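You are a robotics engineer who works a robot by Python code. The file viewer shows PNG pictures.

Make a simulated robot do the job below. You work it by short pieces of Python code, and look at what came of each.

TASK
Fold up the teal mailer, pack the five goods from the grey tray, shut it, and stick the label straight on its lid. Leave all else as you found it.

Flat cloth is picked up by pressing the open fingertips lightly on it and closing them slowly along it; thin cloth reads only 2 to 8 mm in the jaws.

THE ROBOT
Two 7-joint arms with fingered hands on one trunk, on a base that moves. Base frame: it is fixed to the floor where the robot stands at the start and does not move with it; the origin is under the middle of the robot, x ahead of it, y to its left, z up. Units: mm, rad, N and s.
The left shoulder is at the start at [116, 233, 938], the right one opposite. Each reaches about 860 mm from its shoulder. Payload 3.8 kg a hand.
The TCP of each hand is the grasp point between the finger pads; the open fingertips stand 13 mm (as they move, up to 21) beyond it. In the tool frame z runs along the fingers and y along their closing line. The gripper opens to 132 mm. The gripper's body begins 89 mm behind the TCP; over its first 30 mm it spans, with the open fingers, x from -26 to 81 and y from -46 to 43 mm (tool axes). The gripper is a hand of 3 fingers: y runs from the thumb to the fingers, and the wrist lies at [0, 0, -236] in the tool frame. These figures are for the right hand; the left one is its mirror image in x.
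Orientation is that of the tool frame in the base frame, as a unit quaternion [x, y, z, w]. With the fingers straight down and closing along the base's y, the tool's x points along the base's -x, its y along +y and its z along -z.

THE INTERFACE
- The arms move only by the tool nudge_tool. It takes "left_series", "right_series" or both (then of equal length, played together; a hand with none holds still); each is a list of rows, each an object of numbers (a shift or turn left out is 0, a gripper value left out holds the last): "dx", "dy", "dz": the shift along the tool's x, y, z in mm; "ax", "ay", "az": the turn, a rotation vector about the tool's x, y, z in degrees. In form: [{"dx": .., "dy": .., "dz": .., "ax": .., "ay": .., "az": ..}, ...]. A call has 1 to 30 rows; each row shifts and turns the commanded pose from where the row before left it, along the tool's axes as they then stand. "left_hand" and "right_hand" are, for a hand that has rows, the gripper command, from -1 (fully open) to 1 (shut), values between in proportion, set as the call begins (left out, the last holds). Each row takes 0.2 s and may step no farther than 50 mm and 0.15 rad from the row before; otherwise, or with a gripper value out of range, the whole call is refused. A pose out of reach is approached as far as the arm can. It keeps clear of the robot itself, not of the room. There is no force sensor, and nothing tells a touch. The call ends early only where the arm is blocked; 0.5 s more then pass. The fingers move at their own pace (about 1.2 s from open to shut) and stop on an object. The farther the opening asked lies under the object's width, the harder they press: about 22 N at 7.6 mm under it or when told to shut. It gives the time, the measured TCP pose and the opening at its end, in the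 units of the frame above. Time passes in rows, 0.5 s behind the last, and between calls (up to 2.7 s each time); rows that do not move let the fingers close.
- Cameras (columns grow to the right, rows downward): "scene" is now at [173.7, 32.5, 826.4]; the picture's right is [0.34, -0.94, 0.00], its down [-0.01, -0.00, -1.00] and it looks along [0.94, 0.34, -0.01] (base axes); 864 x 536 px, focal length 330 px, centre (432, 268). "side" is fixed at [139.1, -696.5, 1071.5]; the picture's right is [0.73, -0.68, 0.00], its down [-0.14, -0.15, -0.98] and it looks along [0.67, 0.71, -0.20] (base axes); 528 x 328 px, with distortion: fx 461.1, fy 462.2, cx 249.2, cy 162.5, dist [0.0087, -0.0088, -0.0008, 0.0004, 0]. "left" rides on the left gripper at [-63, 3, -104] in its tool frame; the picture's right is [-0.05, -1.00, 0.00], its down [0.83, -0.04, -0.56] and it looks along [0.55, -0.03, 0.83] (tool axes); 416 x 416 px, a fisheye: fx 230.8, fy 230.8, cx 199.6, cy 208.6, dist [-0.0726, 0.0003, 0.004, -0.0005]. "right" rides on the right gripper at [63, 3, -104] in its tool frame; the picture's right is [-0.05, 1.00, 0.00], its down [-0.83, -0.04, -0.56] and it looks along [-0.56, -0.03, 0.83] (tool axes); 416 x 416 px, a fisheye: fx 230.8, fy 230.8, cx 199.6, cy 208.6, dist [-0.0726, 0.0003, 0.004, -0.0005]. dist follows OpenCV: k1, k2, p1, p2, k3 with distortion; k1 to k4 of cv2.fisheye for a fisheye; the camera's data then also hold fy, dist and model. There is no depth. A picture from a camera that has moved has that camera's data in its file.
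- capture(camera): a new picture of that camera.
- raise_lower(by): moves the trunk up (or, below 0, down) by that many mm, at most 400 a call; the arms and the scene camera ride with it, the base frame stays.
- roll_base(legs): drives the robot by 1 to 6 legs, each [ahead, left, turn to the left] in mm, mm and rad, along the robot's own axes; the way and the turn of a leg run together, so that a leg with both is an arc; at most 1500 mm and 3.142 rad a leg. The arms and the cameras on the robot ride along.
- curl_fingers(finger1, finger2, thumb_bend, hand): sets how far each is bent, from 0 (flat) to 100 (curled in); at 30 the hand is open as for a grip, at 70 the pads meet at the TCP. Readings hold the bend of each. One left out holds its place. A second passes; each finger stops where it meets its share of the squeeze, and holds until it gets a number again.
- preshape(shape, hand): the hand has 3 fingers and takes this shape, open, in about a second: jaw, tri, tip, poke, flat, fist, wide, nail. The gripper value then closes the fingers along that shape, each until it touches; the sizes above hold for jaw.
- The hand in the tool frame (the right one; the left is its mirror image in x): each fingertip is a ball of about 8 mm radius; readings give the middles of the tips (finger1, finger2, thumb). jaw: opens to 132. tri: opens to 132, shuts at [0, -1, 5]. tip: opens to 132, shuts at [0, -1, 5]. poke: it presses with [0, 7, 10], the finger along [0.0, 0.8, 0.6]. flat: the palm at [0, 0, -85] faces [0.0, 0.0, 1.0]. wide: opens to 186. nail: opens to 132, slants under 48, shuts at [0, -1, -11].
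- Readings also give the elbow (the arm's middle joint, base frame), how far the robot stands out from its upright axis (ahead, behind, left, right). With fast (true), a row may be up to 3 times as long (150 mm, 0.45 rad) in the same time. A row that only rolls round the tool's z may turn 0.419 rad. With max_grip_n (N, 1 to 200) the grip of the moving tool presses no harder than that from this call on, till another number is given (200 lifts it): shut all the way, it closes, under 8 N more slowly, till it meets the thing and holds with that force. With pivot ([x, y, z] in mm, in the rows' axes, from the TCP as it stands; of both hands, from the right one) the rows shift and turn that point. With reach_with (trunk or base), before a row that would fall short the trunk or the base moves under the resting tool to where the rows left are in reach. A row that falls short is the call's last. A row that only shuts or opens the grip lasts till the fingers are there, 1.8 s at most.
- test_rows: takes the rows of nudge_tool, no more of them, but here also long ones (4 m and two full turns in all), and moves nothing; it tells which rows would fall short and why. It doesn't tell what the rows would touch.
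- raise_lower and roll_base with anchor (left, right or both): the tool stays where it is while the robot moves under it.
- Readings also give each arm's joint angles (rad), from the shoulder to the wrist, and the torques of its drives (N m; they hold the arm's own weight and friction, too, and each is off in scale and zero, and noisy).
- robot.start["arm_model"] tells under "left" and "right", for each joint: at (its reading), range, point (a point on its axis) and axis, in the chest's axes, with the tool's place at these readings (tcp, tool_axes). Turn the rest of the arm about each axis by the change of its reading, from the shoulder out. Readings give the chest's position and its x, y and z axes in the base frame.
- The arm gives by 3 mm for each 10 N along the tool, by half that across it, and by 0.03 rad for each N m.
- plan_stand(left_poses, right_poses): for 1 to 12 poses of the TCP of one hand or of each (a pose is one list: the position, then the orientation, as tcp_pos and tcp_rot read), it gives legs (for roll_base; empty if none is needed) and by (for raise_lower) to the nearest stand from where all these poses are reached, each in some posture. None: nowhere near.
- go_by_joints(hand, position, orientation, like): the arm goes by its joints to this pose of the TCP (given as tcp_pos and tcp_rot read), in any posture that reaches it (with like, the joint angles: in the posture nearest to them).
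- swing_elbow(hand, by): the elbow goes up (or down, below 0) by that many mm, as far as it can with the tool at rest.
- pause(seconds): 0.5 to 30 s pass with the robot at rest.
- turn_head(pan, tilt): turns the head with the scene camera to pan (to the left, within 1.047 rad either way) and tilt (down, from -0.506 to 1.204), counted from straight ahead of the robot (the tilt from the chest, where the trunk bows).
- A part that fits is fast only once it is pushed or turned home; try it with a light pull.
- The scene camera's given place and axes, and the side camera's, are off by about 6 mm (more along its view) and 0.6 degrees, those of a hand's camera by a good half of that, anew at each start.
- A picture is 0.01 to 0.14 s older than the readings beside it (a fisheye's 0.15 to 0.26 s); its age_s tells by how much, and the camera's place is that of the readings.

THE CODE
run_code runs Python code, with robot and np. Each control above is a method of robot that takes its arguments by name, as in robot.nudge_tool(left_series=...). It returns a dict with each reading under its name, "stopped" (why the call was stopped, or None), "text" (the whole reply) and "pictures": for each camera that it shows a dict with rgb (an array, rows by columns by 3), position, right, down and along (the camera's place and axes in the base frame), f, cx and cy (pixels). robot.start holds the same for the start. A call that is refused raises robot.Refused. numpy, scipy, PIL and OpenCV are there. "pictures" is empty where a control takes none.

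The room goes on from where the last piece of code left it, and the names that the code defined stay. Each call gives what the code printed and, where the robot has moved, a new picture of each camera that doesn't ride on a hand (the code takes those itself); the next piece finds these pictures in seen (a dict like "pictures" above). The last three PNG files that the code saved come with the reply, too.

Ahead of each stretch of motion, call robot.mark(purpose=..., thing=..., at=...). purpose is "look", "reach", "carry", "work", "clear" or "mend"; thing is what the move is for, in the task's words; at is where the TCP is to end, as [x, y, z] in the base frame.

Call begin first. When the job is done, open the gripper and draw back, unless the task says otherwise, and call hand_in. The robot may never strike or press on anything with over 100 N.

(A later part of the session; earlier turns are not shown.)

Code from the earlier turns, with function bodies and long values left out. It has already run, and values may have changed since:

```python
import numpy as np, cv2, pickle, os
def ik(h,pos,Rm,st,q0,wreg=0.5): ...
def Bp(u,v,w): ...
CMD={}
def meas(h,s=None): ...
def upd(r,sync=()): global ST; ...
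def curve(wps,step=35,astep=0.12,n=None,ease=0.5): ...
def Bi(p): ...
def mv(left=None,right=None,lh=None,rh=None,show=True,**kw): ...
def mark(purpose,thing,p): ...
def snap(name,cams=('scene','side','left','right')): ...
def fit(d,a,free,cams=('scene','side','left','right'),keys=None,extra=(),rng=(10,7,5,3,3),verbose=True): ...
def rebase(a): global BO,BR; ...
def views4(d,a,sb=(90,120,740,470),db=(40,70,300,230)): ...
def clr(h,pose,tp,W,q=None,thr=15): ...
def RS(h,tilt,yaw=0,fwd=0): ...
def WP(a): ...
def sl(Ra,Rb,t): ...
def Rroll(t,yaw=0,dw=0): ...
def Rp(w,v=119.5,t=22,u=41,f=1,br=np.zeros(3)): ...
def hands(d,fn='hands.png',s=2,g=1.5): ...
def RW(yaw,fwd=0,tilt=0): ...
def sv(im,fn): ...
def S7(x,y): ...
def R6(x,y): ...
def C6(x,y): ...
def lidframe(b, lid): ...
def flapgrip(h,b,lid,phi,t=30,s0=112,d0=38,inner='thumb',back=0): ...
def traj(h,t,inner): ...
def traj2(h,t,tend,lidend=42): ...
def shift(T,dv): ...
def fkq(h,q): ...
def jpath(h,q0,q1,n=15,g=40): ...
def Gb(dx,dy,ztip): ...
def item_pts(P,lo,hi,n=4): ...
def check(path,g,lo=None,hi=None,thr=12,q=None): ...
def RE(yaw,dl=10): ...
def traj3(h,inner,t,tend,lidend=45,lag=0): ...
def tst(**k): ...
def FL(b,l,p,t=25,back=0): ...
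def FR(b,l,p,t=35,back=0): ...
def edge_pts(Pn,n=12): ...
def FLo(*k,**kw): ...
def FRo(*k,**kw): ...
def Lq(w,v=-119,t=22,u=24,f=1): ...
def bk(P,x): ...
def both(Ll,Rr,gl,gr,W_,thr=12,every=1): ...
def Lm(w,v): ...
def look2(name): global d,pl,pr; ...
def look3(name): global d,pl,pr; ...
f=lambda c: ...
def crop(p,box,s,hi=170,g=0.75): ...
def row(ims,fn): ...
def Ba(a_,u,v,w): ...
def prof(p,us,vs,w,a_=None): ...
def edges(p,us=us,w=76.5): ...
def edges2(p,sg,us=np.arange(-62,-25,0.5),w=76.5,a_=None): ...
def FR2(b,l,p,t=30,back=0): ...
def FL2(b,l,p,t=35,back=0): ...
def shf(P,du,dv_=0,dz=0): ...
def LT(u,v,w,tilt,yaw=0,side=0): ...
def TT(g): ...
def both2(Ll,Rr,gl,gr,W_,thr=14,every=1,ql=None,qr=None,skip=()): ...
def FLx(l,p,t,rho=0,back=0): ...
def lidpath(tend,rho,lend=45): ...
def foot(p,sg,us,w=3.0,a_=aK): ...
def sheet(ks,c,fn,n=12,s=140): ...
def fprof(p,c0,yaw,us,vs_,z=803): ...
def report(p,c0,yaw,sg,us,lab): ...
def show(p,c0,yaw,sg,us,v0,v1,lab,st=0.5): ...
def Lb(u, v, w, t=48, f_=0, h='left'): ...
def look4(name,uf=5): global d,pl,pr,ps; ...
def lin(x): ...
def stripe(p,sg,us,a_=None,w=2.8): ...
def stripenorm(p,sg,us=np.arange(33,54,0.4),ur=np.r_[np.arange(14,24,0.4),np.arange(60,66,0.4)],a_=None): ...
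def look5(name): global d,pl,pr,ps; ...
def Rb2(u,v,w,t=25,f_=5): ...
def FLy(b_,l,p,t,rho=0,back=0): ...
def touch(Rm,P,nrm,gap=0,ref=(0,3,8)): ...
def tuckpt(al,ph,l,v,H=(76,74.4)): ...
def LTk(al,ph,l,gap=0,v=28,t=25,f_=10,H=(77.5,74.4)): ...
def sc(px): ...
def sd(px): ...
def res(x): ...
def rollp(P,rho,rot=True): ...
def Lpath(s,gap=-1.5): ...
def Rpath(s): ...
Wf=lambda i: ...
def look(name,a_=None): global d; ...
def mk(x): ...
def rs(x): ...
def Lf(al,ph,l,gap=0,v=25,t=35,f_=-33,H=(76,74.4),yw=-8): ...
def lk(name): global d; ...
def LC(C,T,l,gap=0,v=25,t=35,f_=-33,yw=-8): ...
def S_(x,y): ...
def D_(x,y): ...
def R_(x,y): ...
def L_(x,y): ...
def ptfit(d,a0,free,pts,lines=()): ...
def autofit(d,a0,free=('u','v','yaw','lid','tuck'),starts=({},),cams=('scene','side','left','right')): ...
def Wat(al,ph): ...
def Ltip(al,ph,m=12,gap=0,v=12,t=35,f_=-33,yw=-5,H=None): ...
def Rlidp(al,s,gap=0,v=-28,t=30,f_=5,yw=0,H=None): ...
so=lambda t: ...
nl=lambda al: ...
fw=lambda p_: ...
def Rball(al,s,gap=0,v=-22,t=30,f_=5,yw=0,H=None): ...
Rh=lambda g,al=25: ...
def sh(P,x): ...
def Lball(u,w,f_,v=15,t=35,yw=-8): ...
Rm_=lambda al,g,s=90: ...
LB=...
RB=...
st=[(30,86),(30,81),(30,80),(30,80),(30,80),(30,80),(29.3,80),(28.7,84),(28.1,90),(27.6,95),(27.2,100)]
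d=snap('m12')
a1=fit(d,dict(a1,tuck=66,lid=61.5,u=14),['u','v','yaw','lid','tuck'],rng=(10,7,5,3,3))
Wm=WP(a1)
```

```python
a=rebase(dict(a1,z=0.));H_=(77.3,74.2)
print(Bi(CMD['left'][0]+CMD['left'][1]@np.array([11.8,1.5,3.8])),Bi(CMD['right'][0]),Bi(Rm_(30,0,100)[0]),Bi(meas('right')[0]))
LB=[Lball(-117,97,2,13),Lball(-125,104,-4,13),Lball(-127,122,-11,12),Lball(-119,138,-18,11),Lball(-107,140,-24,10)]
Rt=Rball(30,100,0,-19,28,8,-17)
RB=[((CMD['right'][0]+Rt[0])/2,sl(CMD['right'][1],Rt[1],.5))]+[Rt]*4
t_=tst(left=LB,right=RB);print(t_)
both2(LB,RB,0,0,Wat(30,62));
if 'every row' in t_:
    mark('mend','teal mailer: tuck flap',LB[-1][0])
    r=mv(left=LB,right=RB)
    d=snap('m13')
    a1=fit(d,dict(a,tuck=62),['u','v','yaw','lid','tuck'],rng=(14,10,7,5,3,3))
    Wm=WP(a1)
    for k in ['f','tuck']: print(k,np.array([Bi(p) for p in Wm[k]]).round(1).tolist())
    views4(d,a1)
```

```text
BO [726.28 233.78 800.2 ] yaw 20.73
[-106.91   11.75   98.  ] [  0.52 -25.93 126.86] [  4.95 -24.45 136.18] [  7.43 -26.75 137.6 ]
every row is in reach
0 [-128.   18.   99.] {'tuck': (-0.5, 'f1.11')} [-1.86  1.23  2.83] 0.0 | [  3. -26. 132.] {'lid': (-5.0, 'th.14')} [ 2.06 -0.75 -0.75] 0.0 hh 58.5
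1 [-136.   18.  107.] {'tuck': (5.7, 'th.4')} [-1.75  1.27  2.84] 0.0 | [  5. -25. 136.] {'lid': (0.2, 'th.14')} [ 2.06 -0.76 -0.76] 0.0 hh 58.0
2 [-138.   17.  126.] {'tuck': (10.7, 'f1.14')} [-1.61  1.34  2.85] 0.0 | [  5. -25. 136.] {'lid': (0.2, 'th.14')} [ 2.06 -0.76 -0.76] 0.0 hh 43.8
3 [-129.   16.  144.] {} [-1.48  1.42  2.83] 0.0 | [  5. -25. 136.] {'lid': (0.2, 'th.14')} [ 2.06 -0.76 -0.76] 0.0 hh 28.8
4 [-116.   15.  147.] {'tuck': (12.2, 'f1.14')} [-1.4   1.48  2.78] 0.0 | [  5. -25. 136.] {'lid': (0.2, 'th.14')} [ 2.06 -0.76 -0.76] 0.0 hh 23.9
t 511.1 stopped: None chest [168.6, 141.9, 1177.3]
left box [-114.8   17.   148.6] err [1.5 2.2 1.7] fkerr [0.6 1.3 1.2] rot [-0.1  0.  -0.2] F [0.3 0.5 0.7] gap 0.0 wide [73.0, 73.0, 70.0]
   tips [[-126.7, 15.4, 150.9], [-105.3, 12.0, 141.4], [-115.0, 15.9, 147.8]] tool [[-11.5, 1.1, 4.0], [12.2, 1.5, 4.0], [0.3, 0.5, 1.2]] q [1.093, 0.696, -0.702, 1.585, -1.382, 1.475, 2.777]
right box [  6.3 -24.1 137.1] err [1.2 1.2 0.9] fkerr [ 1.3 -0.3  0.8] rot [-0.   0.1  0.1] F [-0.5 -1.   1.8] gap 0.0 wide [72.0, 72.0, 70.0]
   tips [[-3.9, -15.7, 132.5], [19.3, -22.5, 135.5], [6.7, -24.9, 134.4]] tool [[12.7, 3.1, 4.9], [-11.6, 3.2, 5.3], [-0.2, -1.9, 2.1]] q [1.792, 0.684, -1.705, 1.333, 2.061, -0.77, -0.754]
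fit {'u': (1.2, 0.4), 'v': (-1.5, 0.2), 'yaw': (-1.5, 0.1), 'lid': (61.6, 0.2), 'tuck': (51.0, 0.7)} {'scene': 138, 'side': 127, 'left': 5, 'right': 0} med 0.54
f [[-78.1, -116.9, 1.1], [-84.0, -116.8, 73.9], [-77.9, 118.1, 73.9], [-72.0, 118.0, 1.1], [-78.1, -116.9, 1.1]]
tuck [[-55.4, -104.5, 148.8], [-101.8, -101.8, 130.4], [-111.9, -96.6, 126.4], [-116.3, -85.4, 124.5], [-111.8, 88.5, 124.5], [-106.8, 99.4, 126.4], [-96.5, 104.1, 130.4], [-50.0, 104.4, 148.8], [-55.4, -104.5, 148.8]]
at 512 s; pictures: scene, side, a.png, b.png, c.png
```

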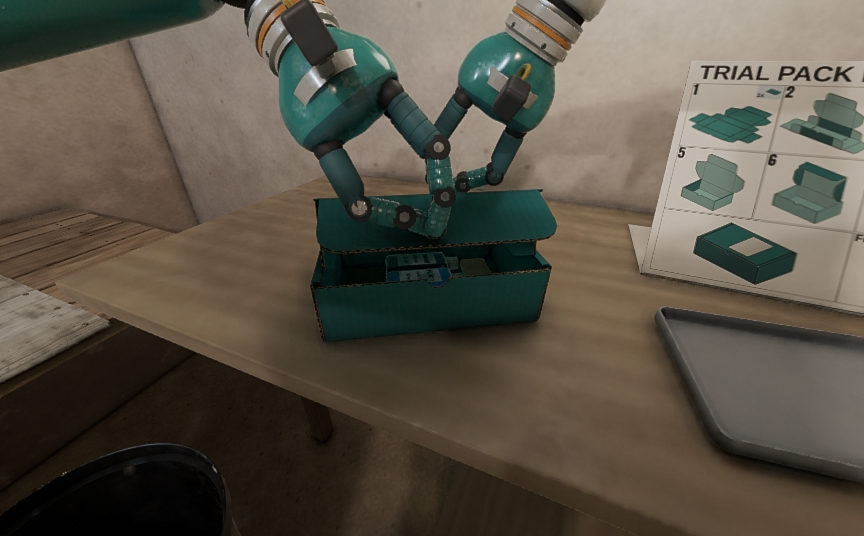

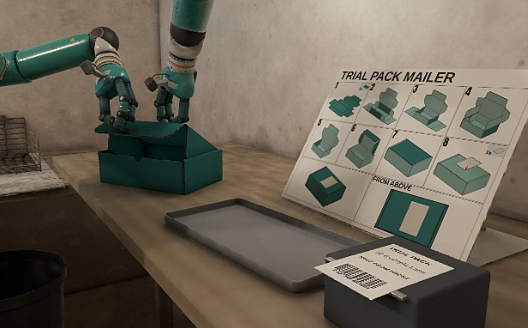

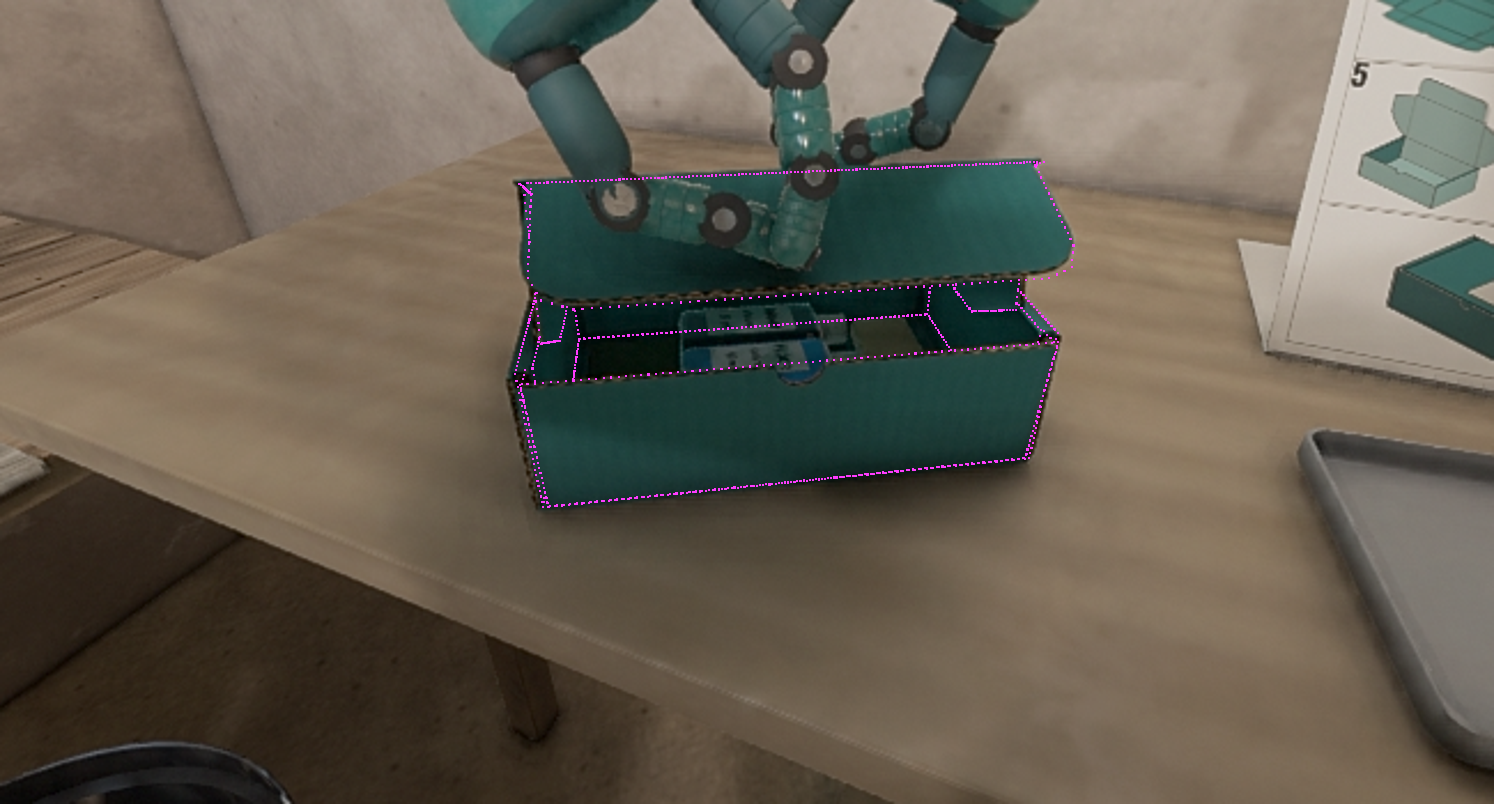

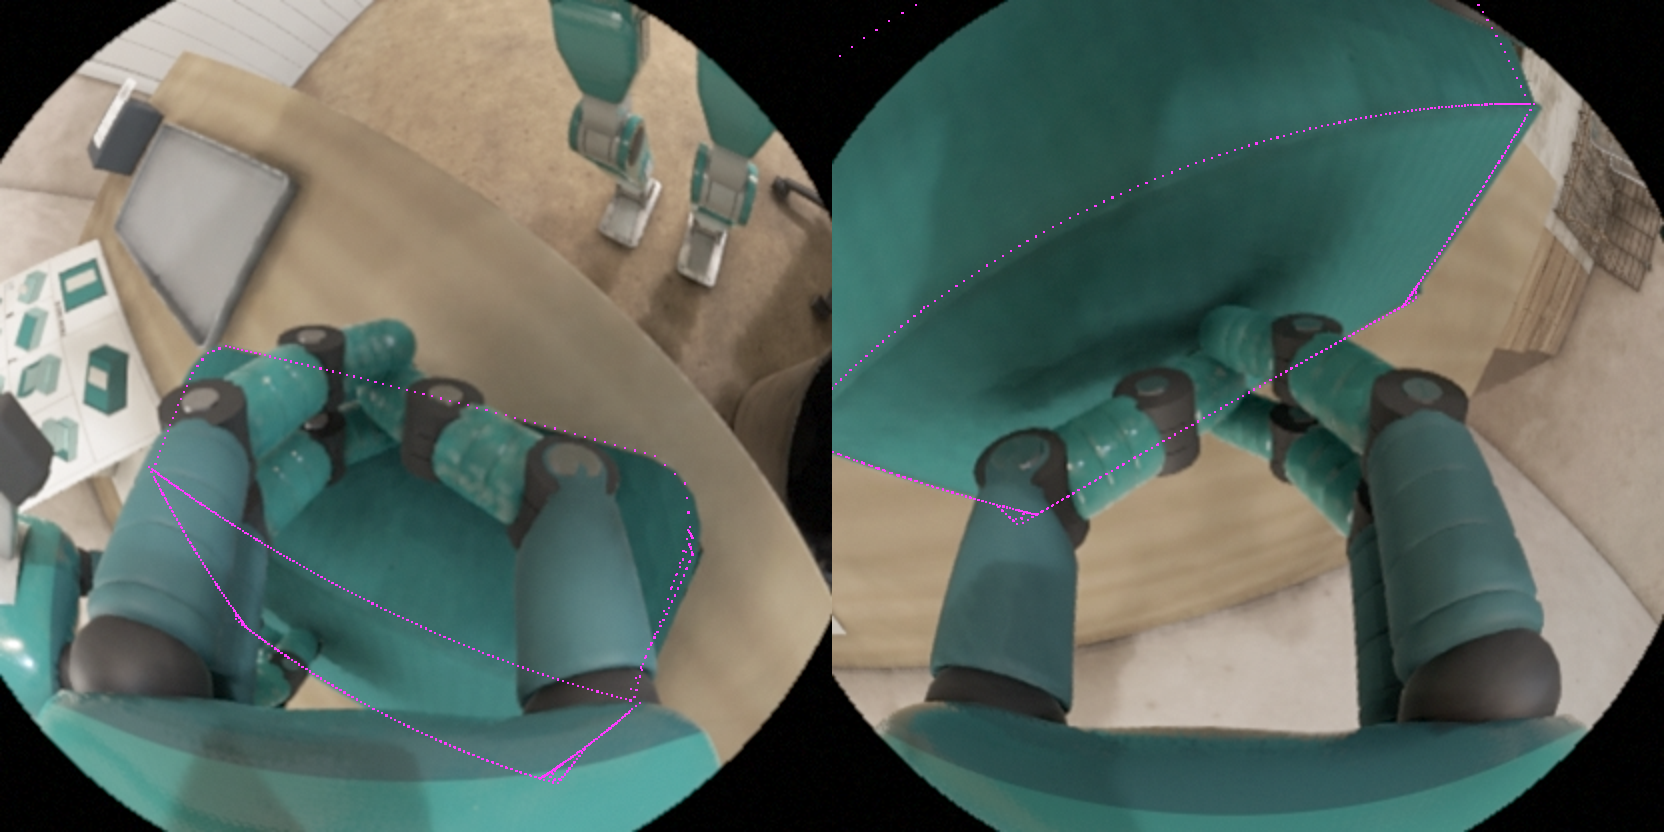

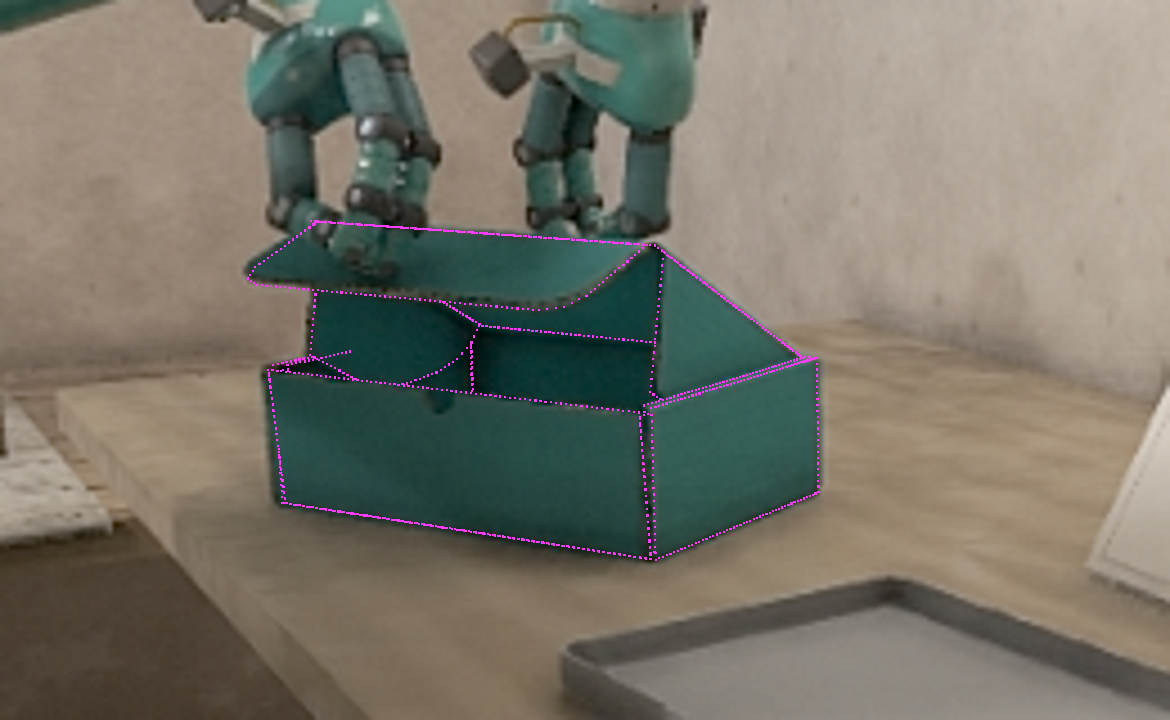

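```python
a=rebase(dict(a1,z=0.));H_=(77.3,74.2)
def Lface(al,ph,l,gap,f_,v=11,t=35,yw=-7):
    P,n=tuckpt(al,ph,l,v,H_);C=P+n*(7.5+gap);return Lball(C[0],C[2],f_,v,t,yw)
print(Bi(CMD['left'][0]),Bi(Lface(29.4,51,51.6,2,-24)[0]),Bi(CMD['right'][0]),Bi(Rball(29.4,100,0.5,-18,28,8,-15.5)[0]))
seq=[(29.4,51,51.5,-0.5,-24,0.5),(29.4,58,51,-1,-20,0),(29.4,65,50.6,-1.2,-16,-1),(29.3,72,50.2,-1.5,-12,-2.5),(29.1,79,49.8,-1.7,-8,-4),(28.8,86,49.4,-2,-3.5,-5),(28.5,93,49,-2.2,1,-5.5),(28.2,100,48.6,-2.5,5,-5.5)]
LB=[Lface(al,ph,l,g,f_) for al,ph,l,g,f_,gr in seq]
RB=[Rball(al,100,gr,-18,28,8,-15.5) for al,ph,l,g,f_,gr in seq]
t_=tst(left=LB,right=RB);print(t_)
both2(LB,RB,0,0,lambda i:Wat(*seq[i][:2]));
if 'every row' in t_:
    mark('work','teal mailer: tuck flap behind the front wall',LB[-1][0])
    r=mv(left=LB,right=RB)
    d=snap('m14')
    a1=fit(d,dict(a,tuck=98,lid=63),['u','v','yaw','lid','tuck'],rng=(14,10,7,5,3,3))
    Wm=WP(a1)
    for k in ['f','tuck']: print(k,np.array([Bi(p) for p in Wm[k]]).round(1).tolist())
    views4(d,a1)
```

```text
BO [727.91 232.83 800.2 ] yaw 19.24
[-117.87   13.16  146.86] [-115.62   15.58  146.32] [  4.49 -23.71 136.18] [  4.87 -24.02 135.75]
every row is in reach
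0 [-115.   16.  144.] {'tuck': (0.7, 'f1.14')} [-1.38  1.48  2.76] 0.0 | [  5. -24. 136.] {'lid': (0.7, 'th.14')} [ 2.06 -0.77 -0.76] 0.0 hh 27.2
1 [-113.   16.  137.] {'tuck': (0.2, 'f1.14')} [-1.44  1.44  2.75] 0.0 | [  5. -24. 135.] {'lid': (0.2, 'th.14')} [ 2.06 -0.76 -0.76] 0.0 hh 29.9
2 [-110.   16.  131.] {'tuck': (-0.0, 'f1.14')} [-1.5   1.4   2.74] 0.0 | [  4. -24. 134.] {'lid': (-0.8, 'th.14')} [ 2.06 -0.76 -0.75] 0.0 hh 32.4
3 [-107.   16.  124.] {'tuck': (-0.3, 'f1.14')} [-1.56  1.37  2.73] 0.0 | [  3. -24. 133.] {'lid': (-2.3, 'th.14')} [ 2.06 -0.76 -0.75] 0.0 hh 34.7
4 [-103.   16.  118.] {'tuck': (-0.5, 'f1.14')} [-1.62  1.33  2.73] 0.0 | [  2. -24. 131.] {'lid': (-3.8, 'th.14')} [ 2.05 -0.75 -0.75] 0.0 hh 37.0
5 [-99.  16. 112.] {'tuck': (-0.8, 'f1.14')} [-1.69  1.29  2.72] 0.0 | [  2. -24. 130.] {'lid': (-4.9, 'th.14')} [ 2.05 -0.75 -0.75] 0.0 hh 39.5
6 [-94.  16. 107.] {'tuck': (-1.1, 'f1.14')} [-1.77  1.25  2.72] 0.0 | [  1. -24. 129.] {'lid': (-5.4, 'th.14')} [ 2.05 -0.75 -0.75] 0.0 hh 42.2
7 [-88.  16. 103.] {'f': (11.0, 'th.14'), 'tuck': (-1.4, 'f1.14')} [-1.83  1.21  2.71] 0.0 | [  1. -24. 129.] {'lid': (-5.5, 'th.14')} [ 2.05 -0.75 -0.74] 0.0 hh 44.9
t 515.8 stopped: None chest [168.6, 141.7, 1177.3]
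left box [-87.6  17.2 104. ] err [0.8 1.4 1.4] fkerr [0.9 0.5 0.4] rot [-0.  -0.2 -0.1] F [-1.5  0.1  0.6] gap 0.0 wide [72.0, 72.0, 70.0]
   tips [[-99.6, 13.4, 100.4], [-75.5, 11.5, 102.1], [-87.4, 16.1, 103.3]] tool [[-11.7, 2.9, 5.1], [12.5, 1.7, 4.9], [0.3, 0.5, 1.2]] q [0.981, 0.782, -0.771, 1.855, -1.831, 1.204, 2.71]
right box [  1.2 -23.3 130.6] err [0.3 0.7 1.9] fkerr [0.9 0.9 0.4] rot [ 0.   0.2 -0. ] F [-0.7 -1.1  1.1] gap 0.0 wide [72.0, 73.0, 71.0]
   tips [[-8.4, -16.9, 126.5], [13.4, -22.6, 129.0], [1.6, -22.9, 127.5]] tool [[11.4, 2.0, 4.0], [-11.3, 2.0, 4.6], [0.1, -1.0, 3.0]] q [1.782, 0.686, -1.712, 1.351, 2.047, -0.75, -0.744]
fit {'u': (19.2, 0.4), 'v': (0.2, 0.2), 'yaw': (-2.0, 0.2), 'lid': (71.0, 0.1), 'tuck': (70.5, 0.5)} {'scene': 71, 'side': 65, 'left': 36, 'right': 15} med 0.49
f [[-61.2, -114.6, 1.1], [-67.0, -114.4, 73.9], [-58.8, 120.5, 73.9], [-52.9, 120.3, 1.1], [-61.2, -114.6, 1.1]]
tuck [[-48.7, -102.0, 126.2], [-80.5, -99.4, 87.6], [-87.3, -94.2, 79.1], [-90.1, -83.1, 75.3], [-84.0, 90.8, 75.3], [-80.4, 101.7, 79.1], [-73.2, 106.5, 87.6], [-41.4, 106.8, 126.2], [-48.7, -102.0, 126.2]]
at 516 s; pictures: scene, side, a.png, b.png, c.png
```

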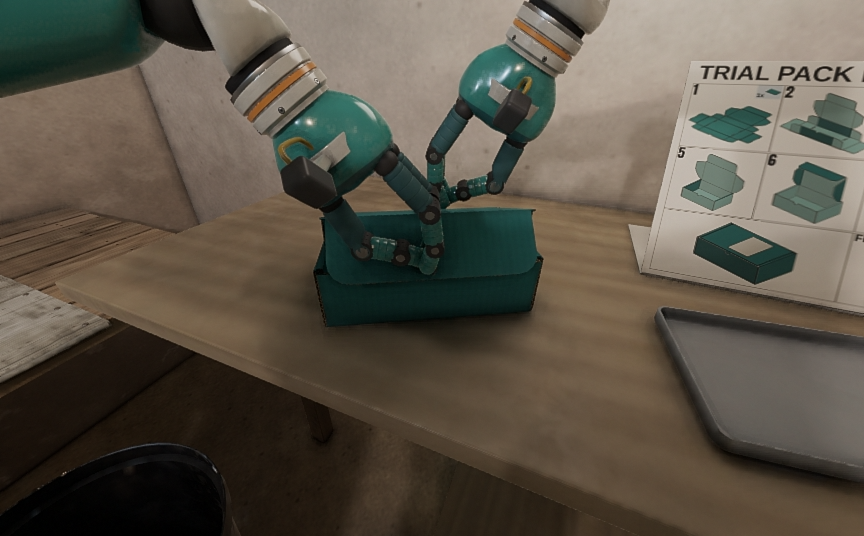

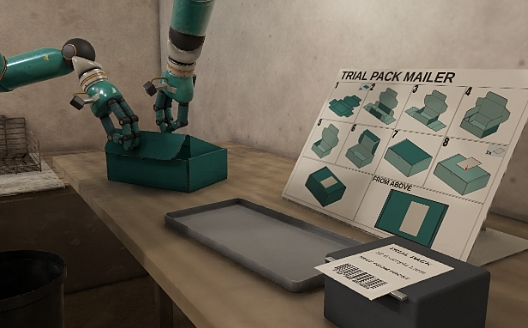

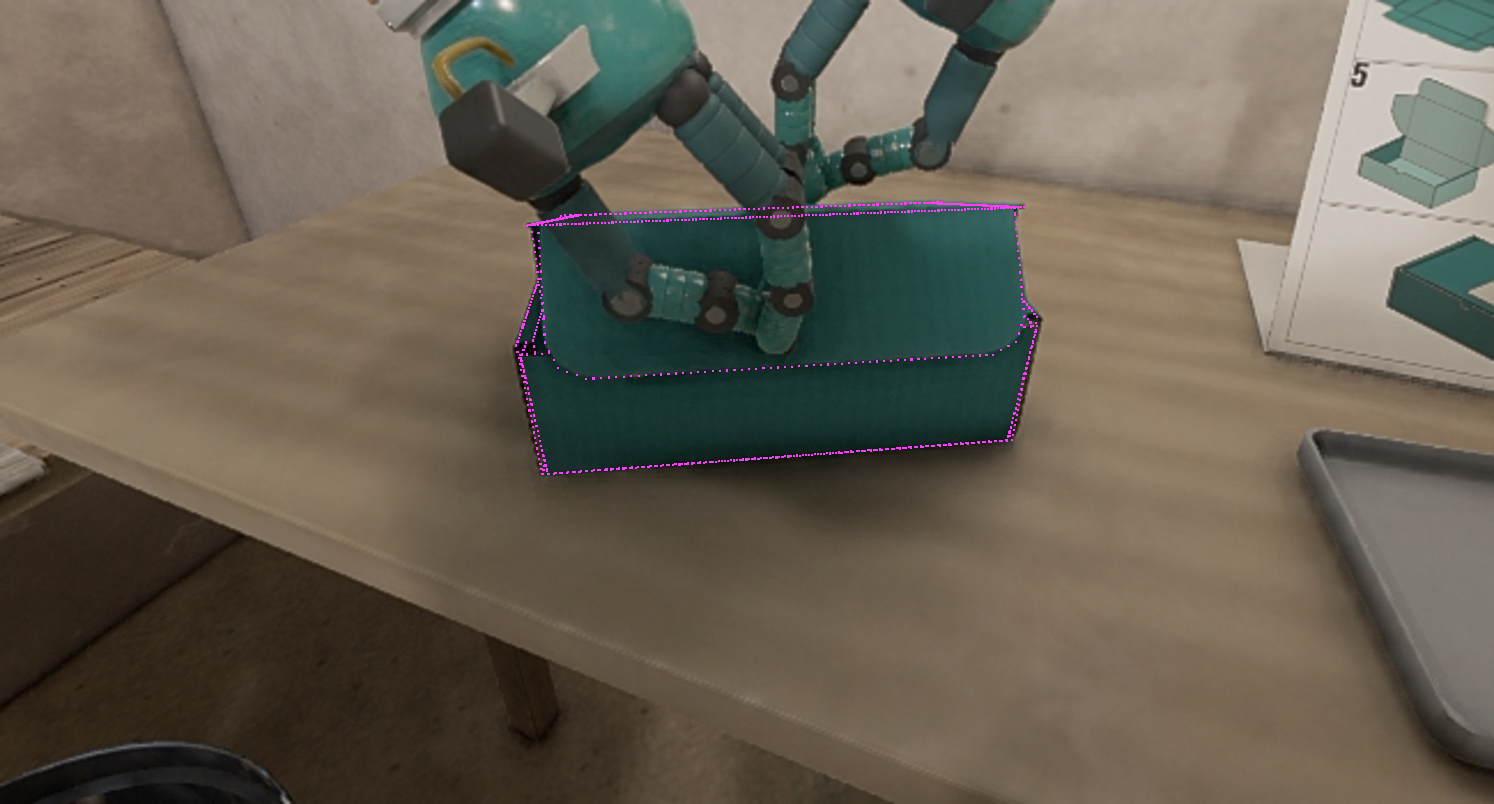

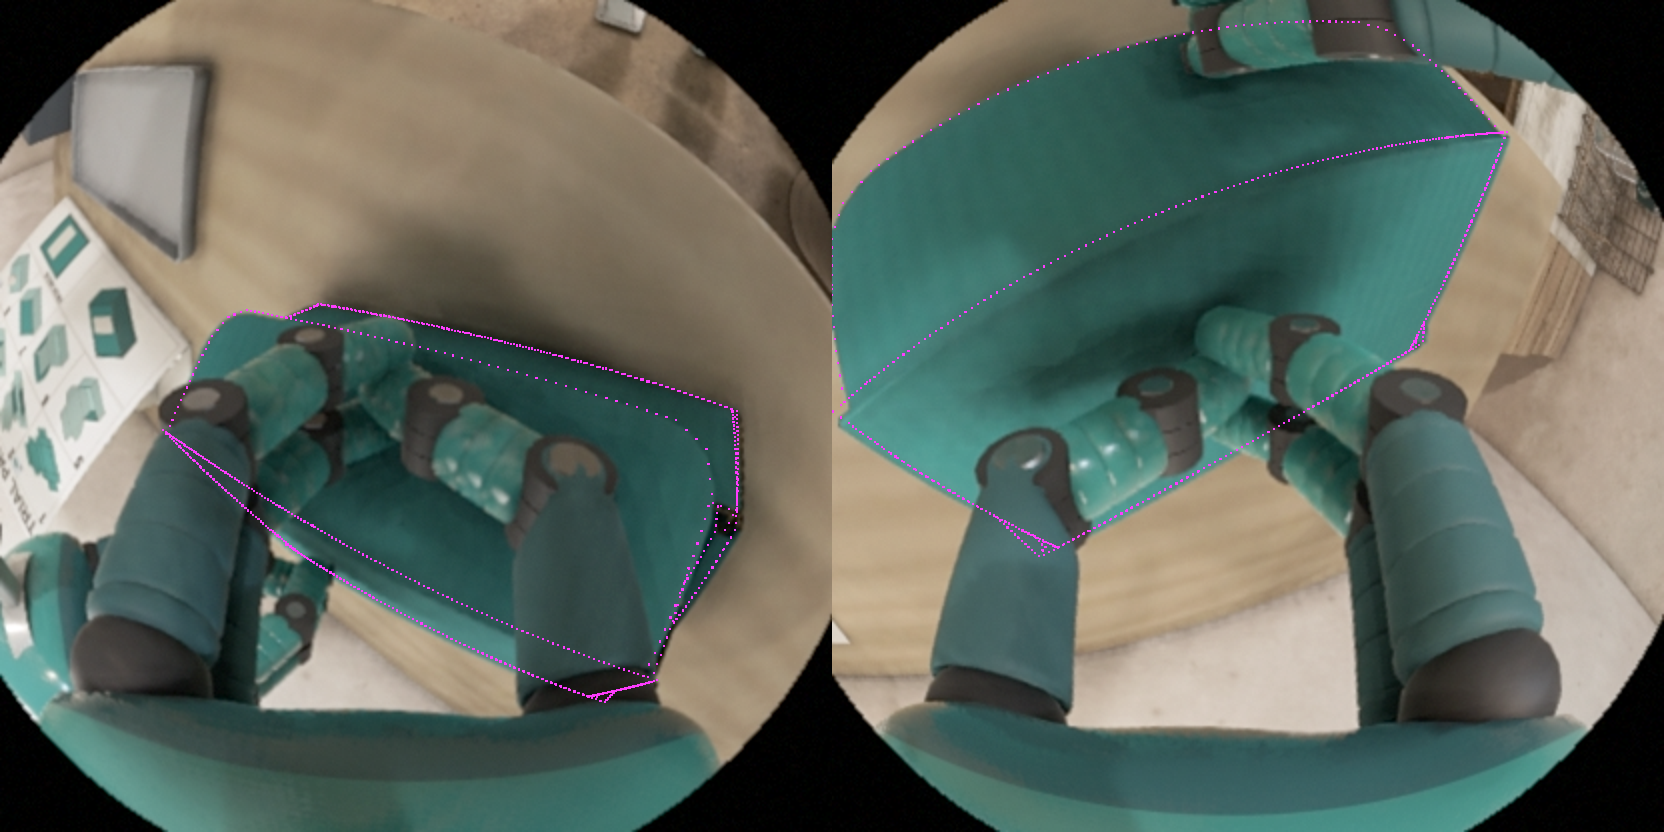

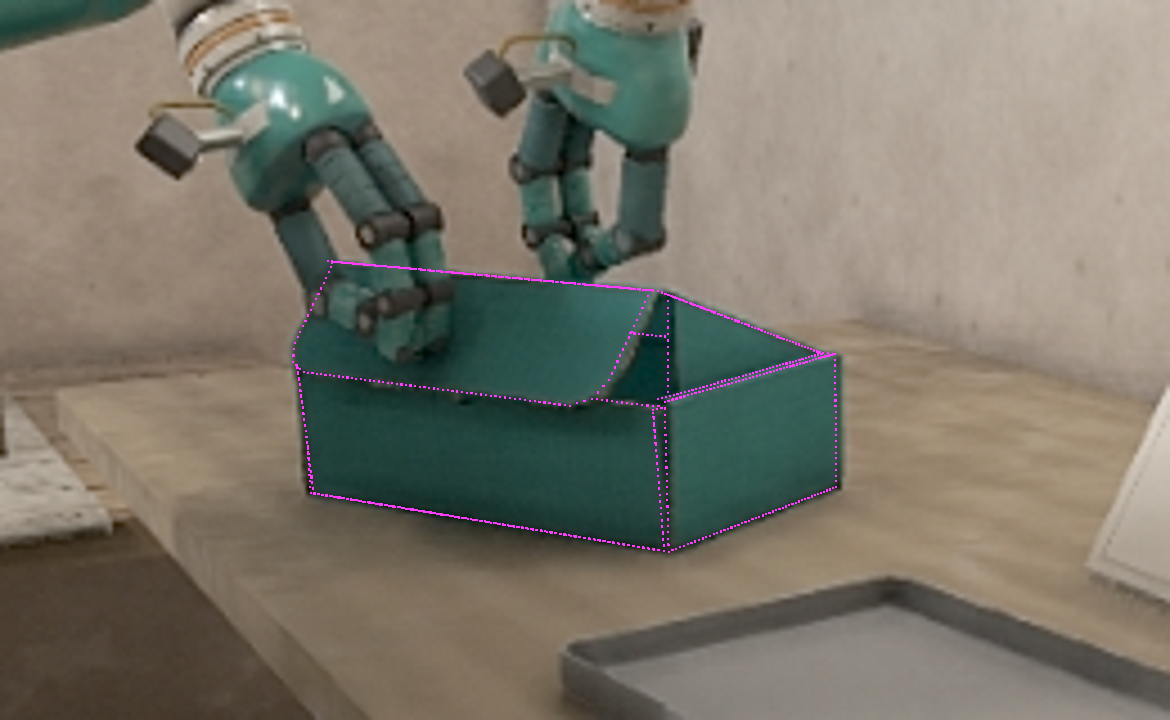

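```python
a=rebase(dict(a1,z=0.));H_=(77.3,74.2)
qr0=np.array(ST['right_joint angles']);ql0=np.array(ST['left_joint angles'])
def Rcorner(beta,gap=0,v=-12,t=28,f_=10,yw=-18):
    n=nl(beta);Rm=RS('right',t,yw,f_);C=np.array([H_[0],v,H_[1]])+(1.4+7.5+gap)*n
    return (Bp(*C)-Rm@np.array([11.8,2.5,4.3]),Rm)
for t,f_,yw in [(28,8,-18),(28,14,-18),(20,14,-20),(20,14,-35),(20,18,-20),(15,16,-40),(25,10,-35),(10,20,-30),(10,20,-50)]:
  for P,nm in ((Rball(25,12,0,-12,t,f_,yw),'s12'),(Rcorner(60,0,-12,t,f_,yw),'c60')):
    q=qr0.copy()
    for Pi in curve([CMD['right'],P],n=5): q,e=ik('right',*Pi,ST,q,0.5)
    print(nm,t,f_,yw,Bi(P[0]).round(0),round(e,1),q.round(2),f(clr('right',P,TT(0),{k:v for k,v in Wat(28,90).items() if k in('lid','tuck','card')},q,30)), 'cam',round(float((Bi(P[0]+P[1]@np.array([63,3,-108]))-np.array([H_[0],0,H_[1]]))@nl(28))-19,1))
print({k:ST[k] for k in ST if 'base' in k or 'stand' in k or 'chest' in k})
```

```text
BO [746.01 239.32 800.2 ] yaw 17.23
s12 28 8 -18 [ 80. -18.  92.] 0.0 [ 1.66  0.28 -1.59  0.52  2.17 -0.97 -1.1 ] {'lid': (-0.9, 'th.14')} cam 33.7
c60 28 8 -18 [ 94. -20.  83.] 4.9 [ 1.64  0.12 -1.56  0.19  2.23 -1.04 -1.26] {'lid': (0.9, 'f1.14')} cam 32.8
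s12 28 14 -18 [ 80. -18.  93.] 0.0 [ 1.68  0.39 -1.65  0.79  2.07 -0.78 -0.95] {'lid': (0.4, 'th.14'), 'tuck': (27.4, 'body10')} cam 23.2
c60 28 14 -18 [ 94. -19.  84.] 0.0 [ 1.65  0.3  -1.61  0.59  2.11 -0.84 -1.07] {'lid': (0.7, 'f1.14')} cam 22.3
s12 20 14 -20 [ 79. -18.  93.] 0.0 [ 1.75  0.31 -1.75  0.73  2.02 -0.86 -0.8 ] {'lid': (-0.0, 'f1.14')} cam 29.7
c60 20 14 -20 [ 94. -19.  85.] 0.0 [ 1.71  0.2  -1.71  0.49  2.06 -0.92 -0.94] {'lid': (0.7, 'f1.14')} cam 28.9
s12 20 14 -35 [ 77. -20.  93.] 0.0 [ 1.82  0.31 -1.88  0.84  1.95 -0.78 -0.37] {'lid': (-0.7, 'th.14')} cam 29.9
c60 20 14 -35 [ 92. -21.  85.] 0.0 [ 1.77  0.24 -1.84  0.67  1.98 -0.82 -0.48] {'lid': (0.7, 'th.13')} cam 29.0
s12 20 18 -20 [ 79. -18.  94.] 0.0 [ 1.78  0.36 -1.81  0.86  1.94 -0.75 -0.68] {'lid': (-0.1, 'f1.14'), 'tuck': (25.2, 'body10')} cam 22.2
c60 20 18 -20 [ 93. -19.  85.] 0.0 [ 1.74  0.28 -1.77  0.7   1.98 -0.79 -0.8 ] {'lid': (0.6, 'f1.14')} cam 21.4
s12 15 16 -40 [ 77. -21.  94.] 0.0 [ 1.85  0.23 -1.94  0.76  1.93 -0.87 -0.23] {'lid': (-0.4, 'th.14')} cam 32.0
c60 15 16 -40 [ 91. -21.  85.] 0.0 [ 1.8   0.15 -1.91  0.57  1.95 -0.91 -0.35] {'lid': (0.4, 'th.13')} cam 31.2
s12 25 10 -35 [ 78. -21.  92.] 0.0 [ 1.77  0.36 -1.81  0.85  2.02 -0.75 -0.47] {'lid': (-2.0, 'th.14')} cam 31.5
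c60 25 10 -35 [ 92. -22.  83.] 0.0 [ 1.73  0.29 -1.77  0.67  2.05 -0.8  -0.58] {'lid': (-0.8, 'th.12')} cam 30.5
s12 10 20 -30 [ 78. -19.  95.] 0.0 [ 1.86  0.2  -1.95  0.74  1.88 -0.9  -0.37] {'lid': (-0.4, 'f1.14')} cam 26.2
c60 10 20 -30 [ 92. -20.  86.] 0.0 [ 1.8   0.11 -1.91  0.53  1.91 -0.94 -0.5 ] {'lid': (1.3, 'f1.14')} cam 25.5
s12 10 20 -50 [ 75. -21.  95.] 0.0 [ 1.87  0.08 -2.02  0.58  1.91 -1.02 -0.05] {'lid': (-0.4, 'th.14')} cam 33.0
c60 10 20 -50 [ 89. -22.  86.] 1.5 [ 1.75 -0.08 -1.88  0.19  1.84 -1.1  -0.26] {'lid': (-0.7, 'th.14')} cam 32.1
{'stands out': [589.0, 280.0, 483.0, 386.0], 'chest position': [168.6, 141.7, 1177.3], 'chest axes': [[0.9834, 0.0901, -0.1572], [-0.0912, 0.9958, 0.0], [0.1566, 0.0143, 0.9876]]}
at 516 s; pictures: none, as the robot has not moved
```

```python
def Rc(u,w,v=-8,t=24,f_=16,yw=-20):
    Rm=RS('right',t,yw,f_);return (Bp(u,v,w)-Rm@np.array([11.8,2.5,4.3]),Rm)
R0=CMD['right'];Rh_=Rc(89,88)
RB=curve([R0,(Bp(*(Bi(R0[0])*0.45+Bi(Rh_[0])*0.55+[1,0,2])),sl(R0[1],Rh_[1],0.6)),Rh_],n=4)+[Rc(89.5,77),Rc(86,74.5),Rc(84,74),Rc(83,74),Rc(83,74),Rc(83,74)]
print(Bi(CMD['left'][0]),Bi(Lface(20,70.5,37.4,-0.5,5,8.5,35,-5)[0]))
seq=[(21,78,37,-1.8),(22.5,84,36.5,-2.6),(25,88,36,-3),(27.3,92,35.5,-3.2)]
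LB=[CMD['left']]*6+[Lface(al,ph,l,g,5,8.5,35,-5) for al,ph,l,g in seq]
t_=tst(left=LB,right=RB);print(t_)
both2(LB,RB,0,0,lambda i:Wat(*([(20,70.5)]*6+seq)[i][:2]));
if 'every row' in t_:
    mark('mend','teal mailer: hold it at the hinge and lift the tuck flap over the front wall',RB[-1][0])
    r=mv(left=LB,right=RB)
    d=snap('m15')
    a1=fit(d,dict(a,tuck=91,lid=65),['u','v','yaw','lid','tuck'],rng=(14,10,7,5,3,3))
    Wm=WP(a1)
    for k in ['f','tuck']: print(k,np.array([Bi(p) for p in Wm[k]]).round(1).tolist())
    views4(d,a1)
```

```text
[-108.19   11.89  102.6 ] [-106.47   12.94  103.54]
every row is in reach
0 [-108.   12.  103.] {'tuck': (1.8, 'f1.14')} [-1.83  1.21  2.72] 0.0 | [  6. -23. 123.] {'lid': (4.0, 'th.14')} [ 2.03 -0.75 -0.75] 0.0 hh 38.5
1 [-108.   12.  103.] {'tuck': (1.8, 'f1.14')} [-1.83  1.21  2.72] 0.0 | [ 41. -20. 113.] {'lid': (7.0, 'th.14')} [ 2.02 -0.75 -0.76] 0.0 hh 41.7
2 [-108.   12.  103.] {'tuck': (1.8, 'f1.14')} [-1.83  1.21  2.72] 0.0 | [ 75. -17. 103.] {'b': (11.0, 'th.14'), 'lid': (8.5, 'th.14')} [ 2.03 -0.78 -0.83] 0.0 hh 59.3
3 [-108.   12.  103.] {'tuck': (1.8, 'f1.14')} [-1.83  1.21  2.72] 0.0 | [ 98. -15.  94.] {'b': (10.0, 'f1.14'), 'lid': (10.0, 'f1.14')} [ 2.04 -0.82 -0.91] 0.0 hh 76.1
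4 [-108.   12.  103.] {'tuck': (1.8, 'f1.14')} [-1.83  1.21  2.72] 0.0 | [ 98. -15.  83.] {'b': (4.1, 'f1.14'), 'lid': (4.1, 'f1.14')} [ 2.05 -0.81 -0.93] 0.0 hh 76.1
5 [-108.   12.  103.] {'tuck': (1.8, 'f1.14')} [-1.83  1.21  2.72] 0.0 | [ 95. -15.  81.] {'b': (0.1, 'f1.14'), 'lid': (0.1, 'f1.14')} [ 2.04 -0.8  -0.91] 0.0 hh 72.8
6 [-101.   13.  102.] {'tuck': (-0.4, 'f1.14')} [-1.82  1.21  2.69] 0.0 | [ 93. -15.  80.] {'b': (-1.9, 'f1.14'), 'lid': (-1.9, 'f1.14')} [ 2.03 -0.79 -0.89] 0.0 hh 64.5
7 [-97.  13. 104.] {'tuck': (-1.4, 'f1.14')} [-1.81  1.21  2.68] 0.0 | [ 92. -15.  80.] {'b': (-2.9, 'f1.14'), 'lid': (-2.9, 'f1.14')} [ 2.03 -0.78 -0.88] 0.0 hh 59.1
8 [-93.  13. 110.] {'tuck': (-1.8, 'f1.14')} [-1.8   1.22  2.68] 0.0 | [ 92. -15.  80.] {'b': (-2.9, 'f1.14'), 'lid': (-2.9, 'f1.14')} [ 2.03 -0.78 -0.88] 0.0 hh 55.7
9 [-89.  13. 115.] {'lid': (13.0, 'f1.9'), 'tuck': (-2.1, 'f1.14')} [-1.79  1.22  2.67] 0.0 | [ 92. -15.  80.] {'b': (-2.9, 'f1.14'), 'lid': (-2.9, 'f1.14')} [ 2.03 -0.78 -0.88] 0.0 hh 51.7
t 520.8 stopped: None chest [167.1, 141.9, 1177.0]
left box [-90.8  14.7 115.4] err [-2.   1.7  0.4] fkerr [-2.6  0.7 -0.6] rot [-0.2  0.1 -0.2] F [-6.4 -0.3  0.9] gap 0.0 wide [72.0, 72.0, 70.0]
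   tips [[-102.7, 10.4, 111.9], [-79.0, 10.0, 114.3], [-91.6, 13.9, 115.1]] tool [[-11.7, 2.9, 5.1], [12.1, 1.7, 3.8], [-0.7, 0.5, 0.7]] q [1.014, 0.777, -0.754, 1.791, -1.78, 1.222, 2.663]
right box [ 94.1 -15.5  81.9] err [ 2.6 -0.1  1.8] fkerr [2.1 0.7 0.5] rot [ 0.3 -0.3  0.1] F [ 5.5 -0.4  2.4] gap 0.0 wide [72.0, 73.0, 71.0]
   tips [[86.2, -8.1, 75.8], [106.5, -16.0, 81.8], [95.0, -15.5, 78.9]] tool [[11.3, 2.6, 4.5], [-11.3, 2.0, 4.6], [0.1, -1.0, 3.0]] q [1.682, 0.286, -1.681, 0.653, 2.007, -0.794, -0.897]
fit {'u': (1.9, 0.5), 'v': (0.1, 0.3), 'yaw': (1.0, 0.2), 'lid': (68.8, 0.1), 'tuck': (83.5, 0.9)} {'scene': 84, 'side': 80, 'left': 32, 'right': 1} med 0.44
f [[-72.3, -118.7, 1.1], [-78.1, -118.8, 73.9], [-82.4, 116.1, 73.9], [-76.5, 116.2, 1.1], [-72.3, -118.7, 1.1]]
tuck [[-58.4, -105.5, 131.7], [-82.4, -104.4, 87.9], [-87.8, -99.5, 78.2], [-90.4, -88.6, 73.9], [-93.6, 85.4, 73.9], [-91.4, 96.5, 78.2], [-86.2, 101.6, 87.9], [-62.2, 103.5, 131.7], [-58.4, -105.5, 131.7]]
at 521 s; pictures: scene, side, a.png, b.png, c.png
```

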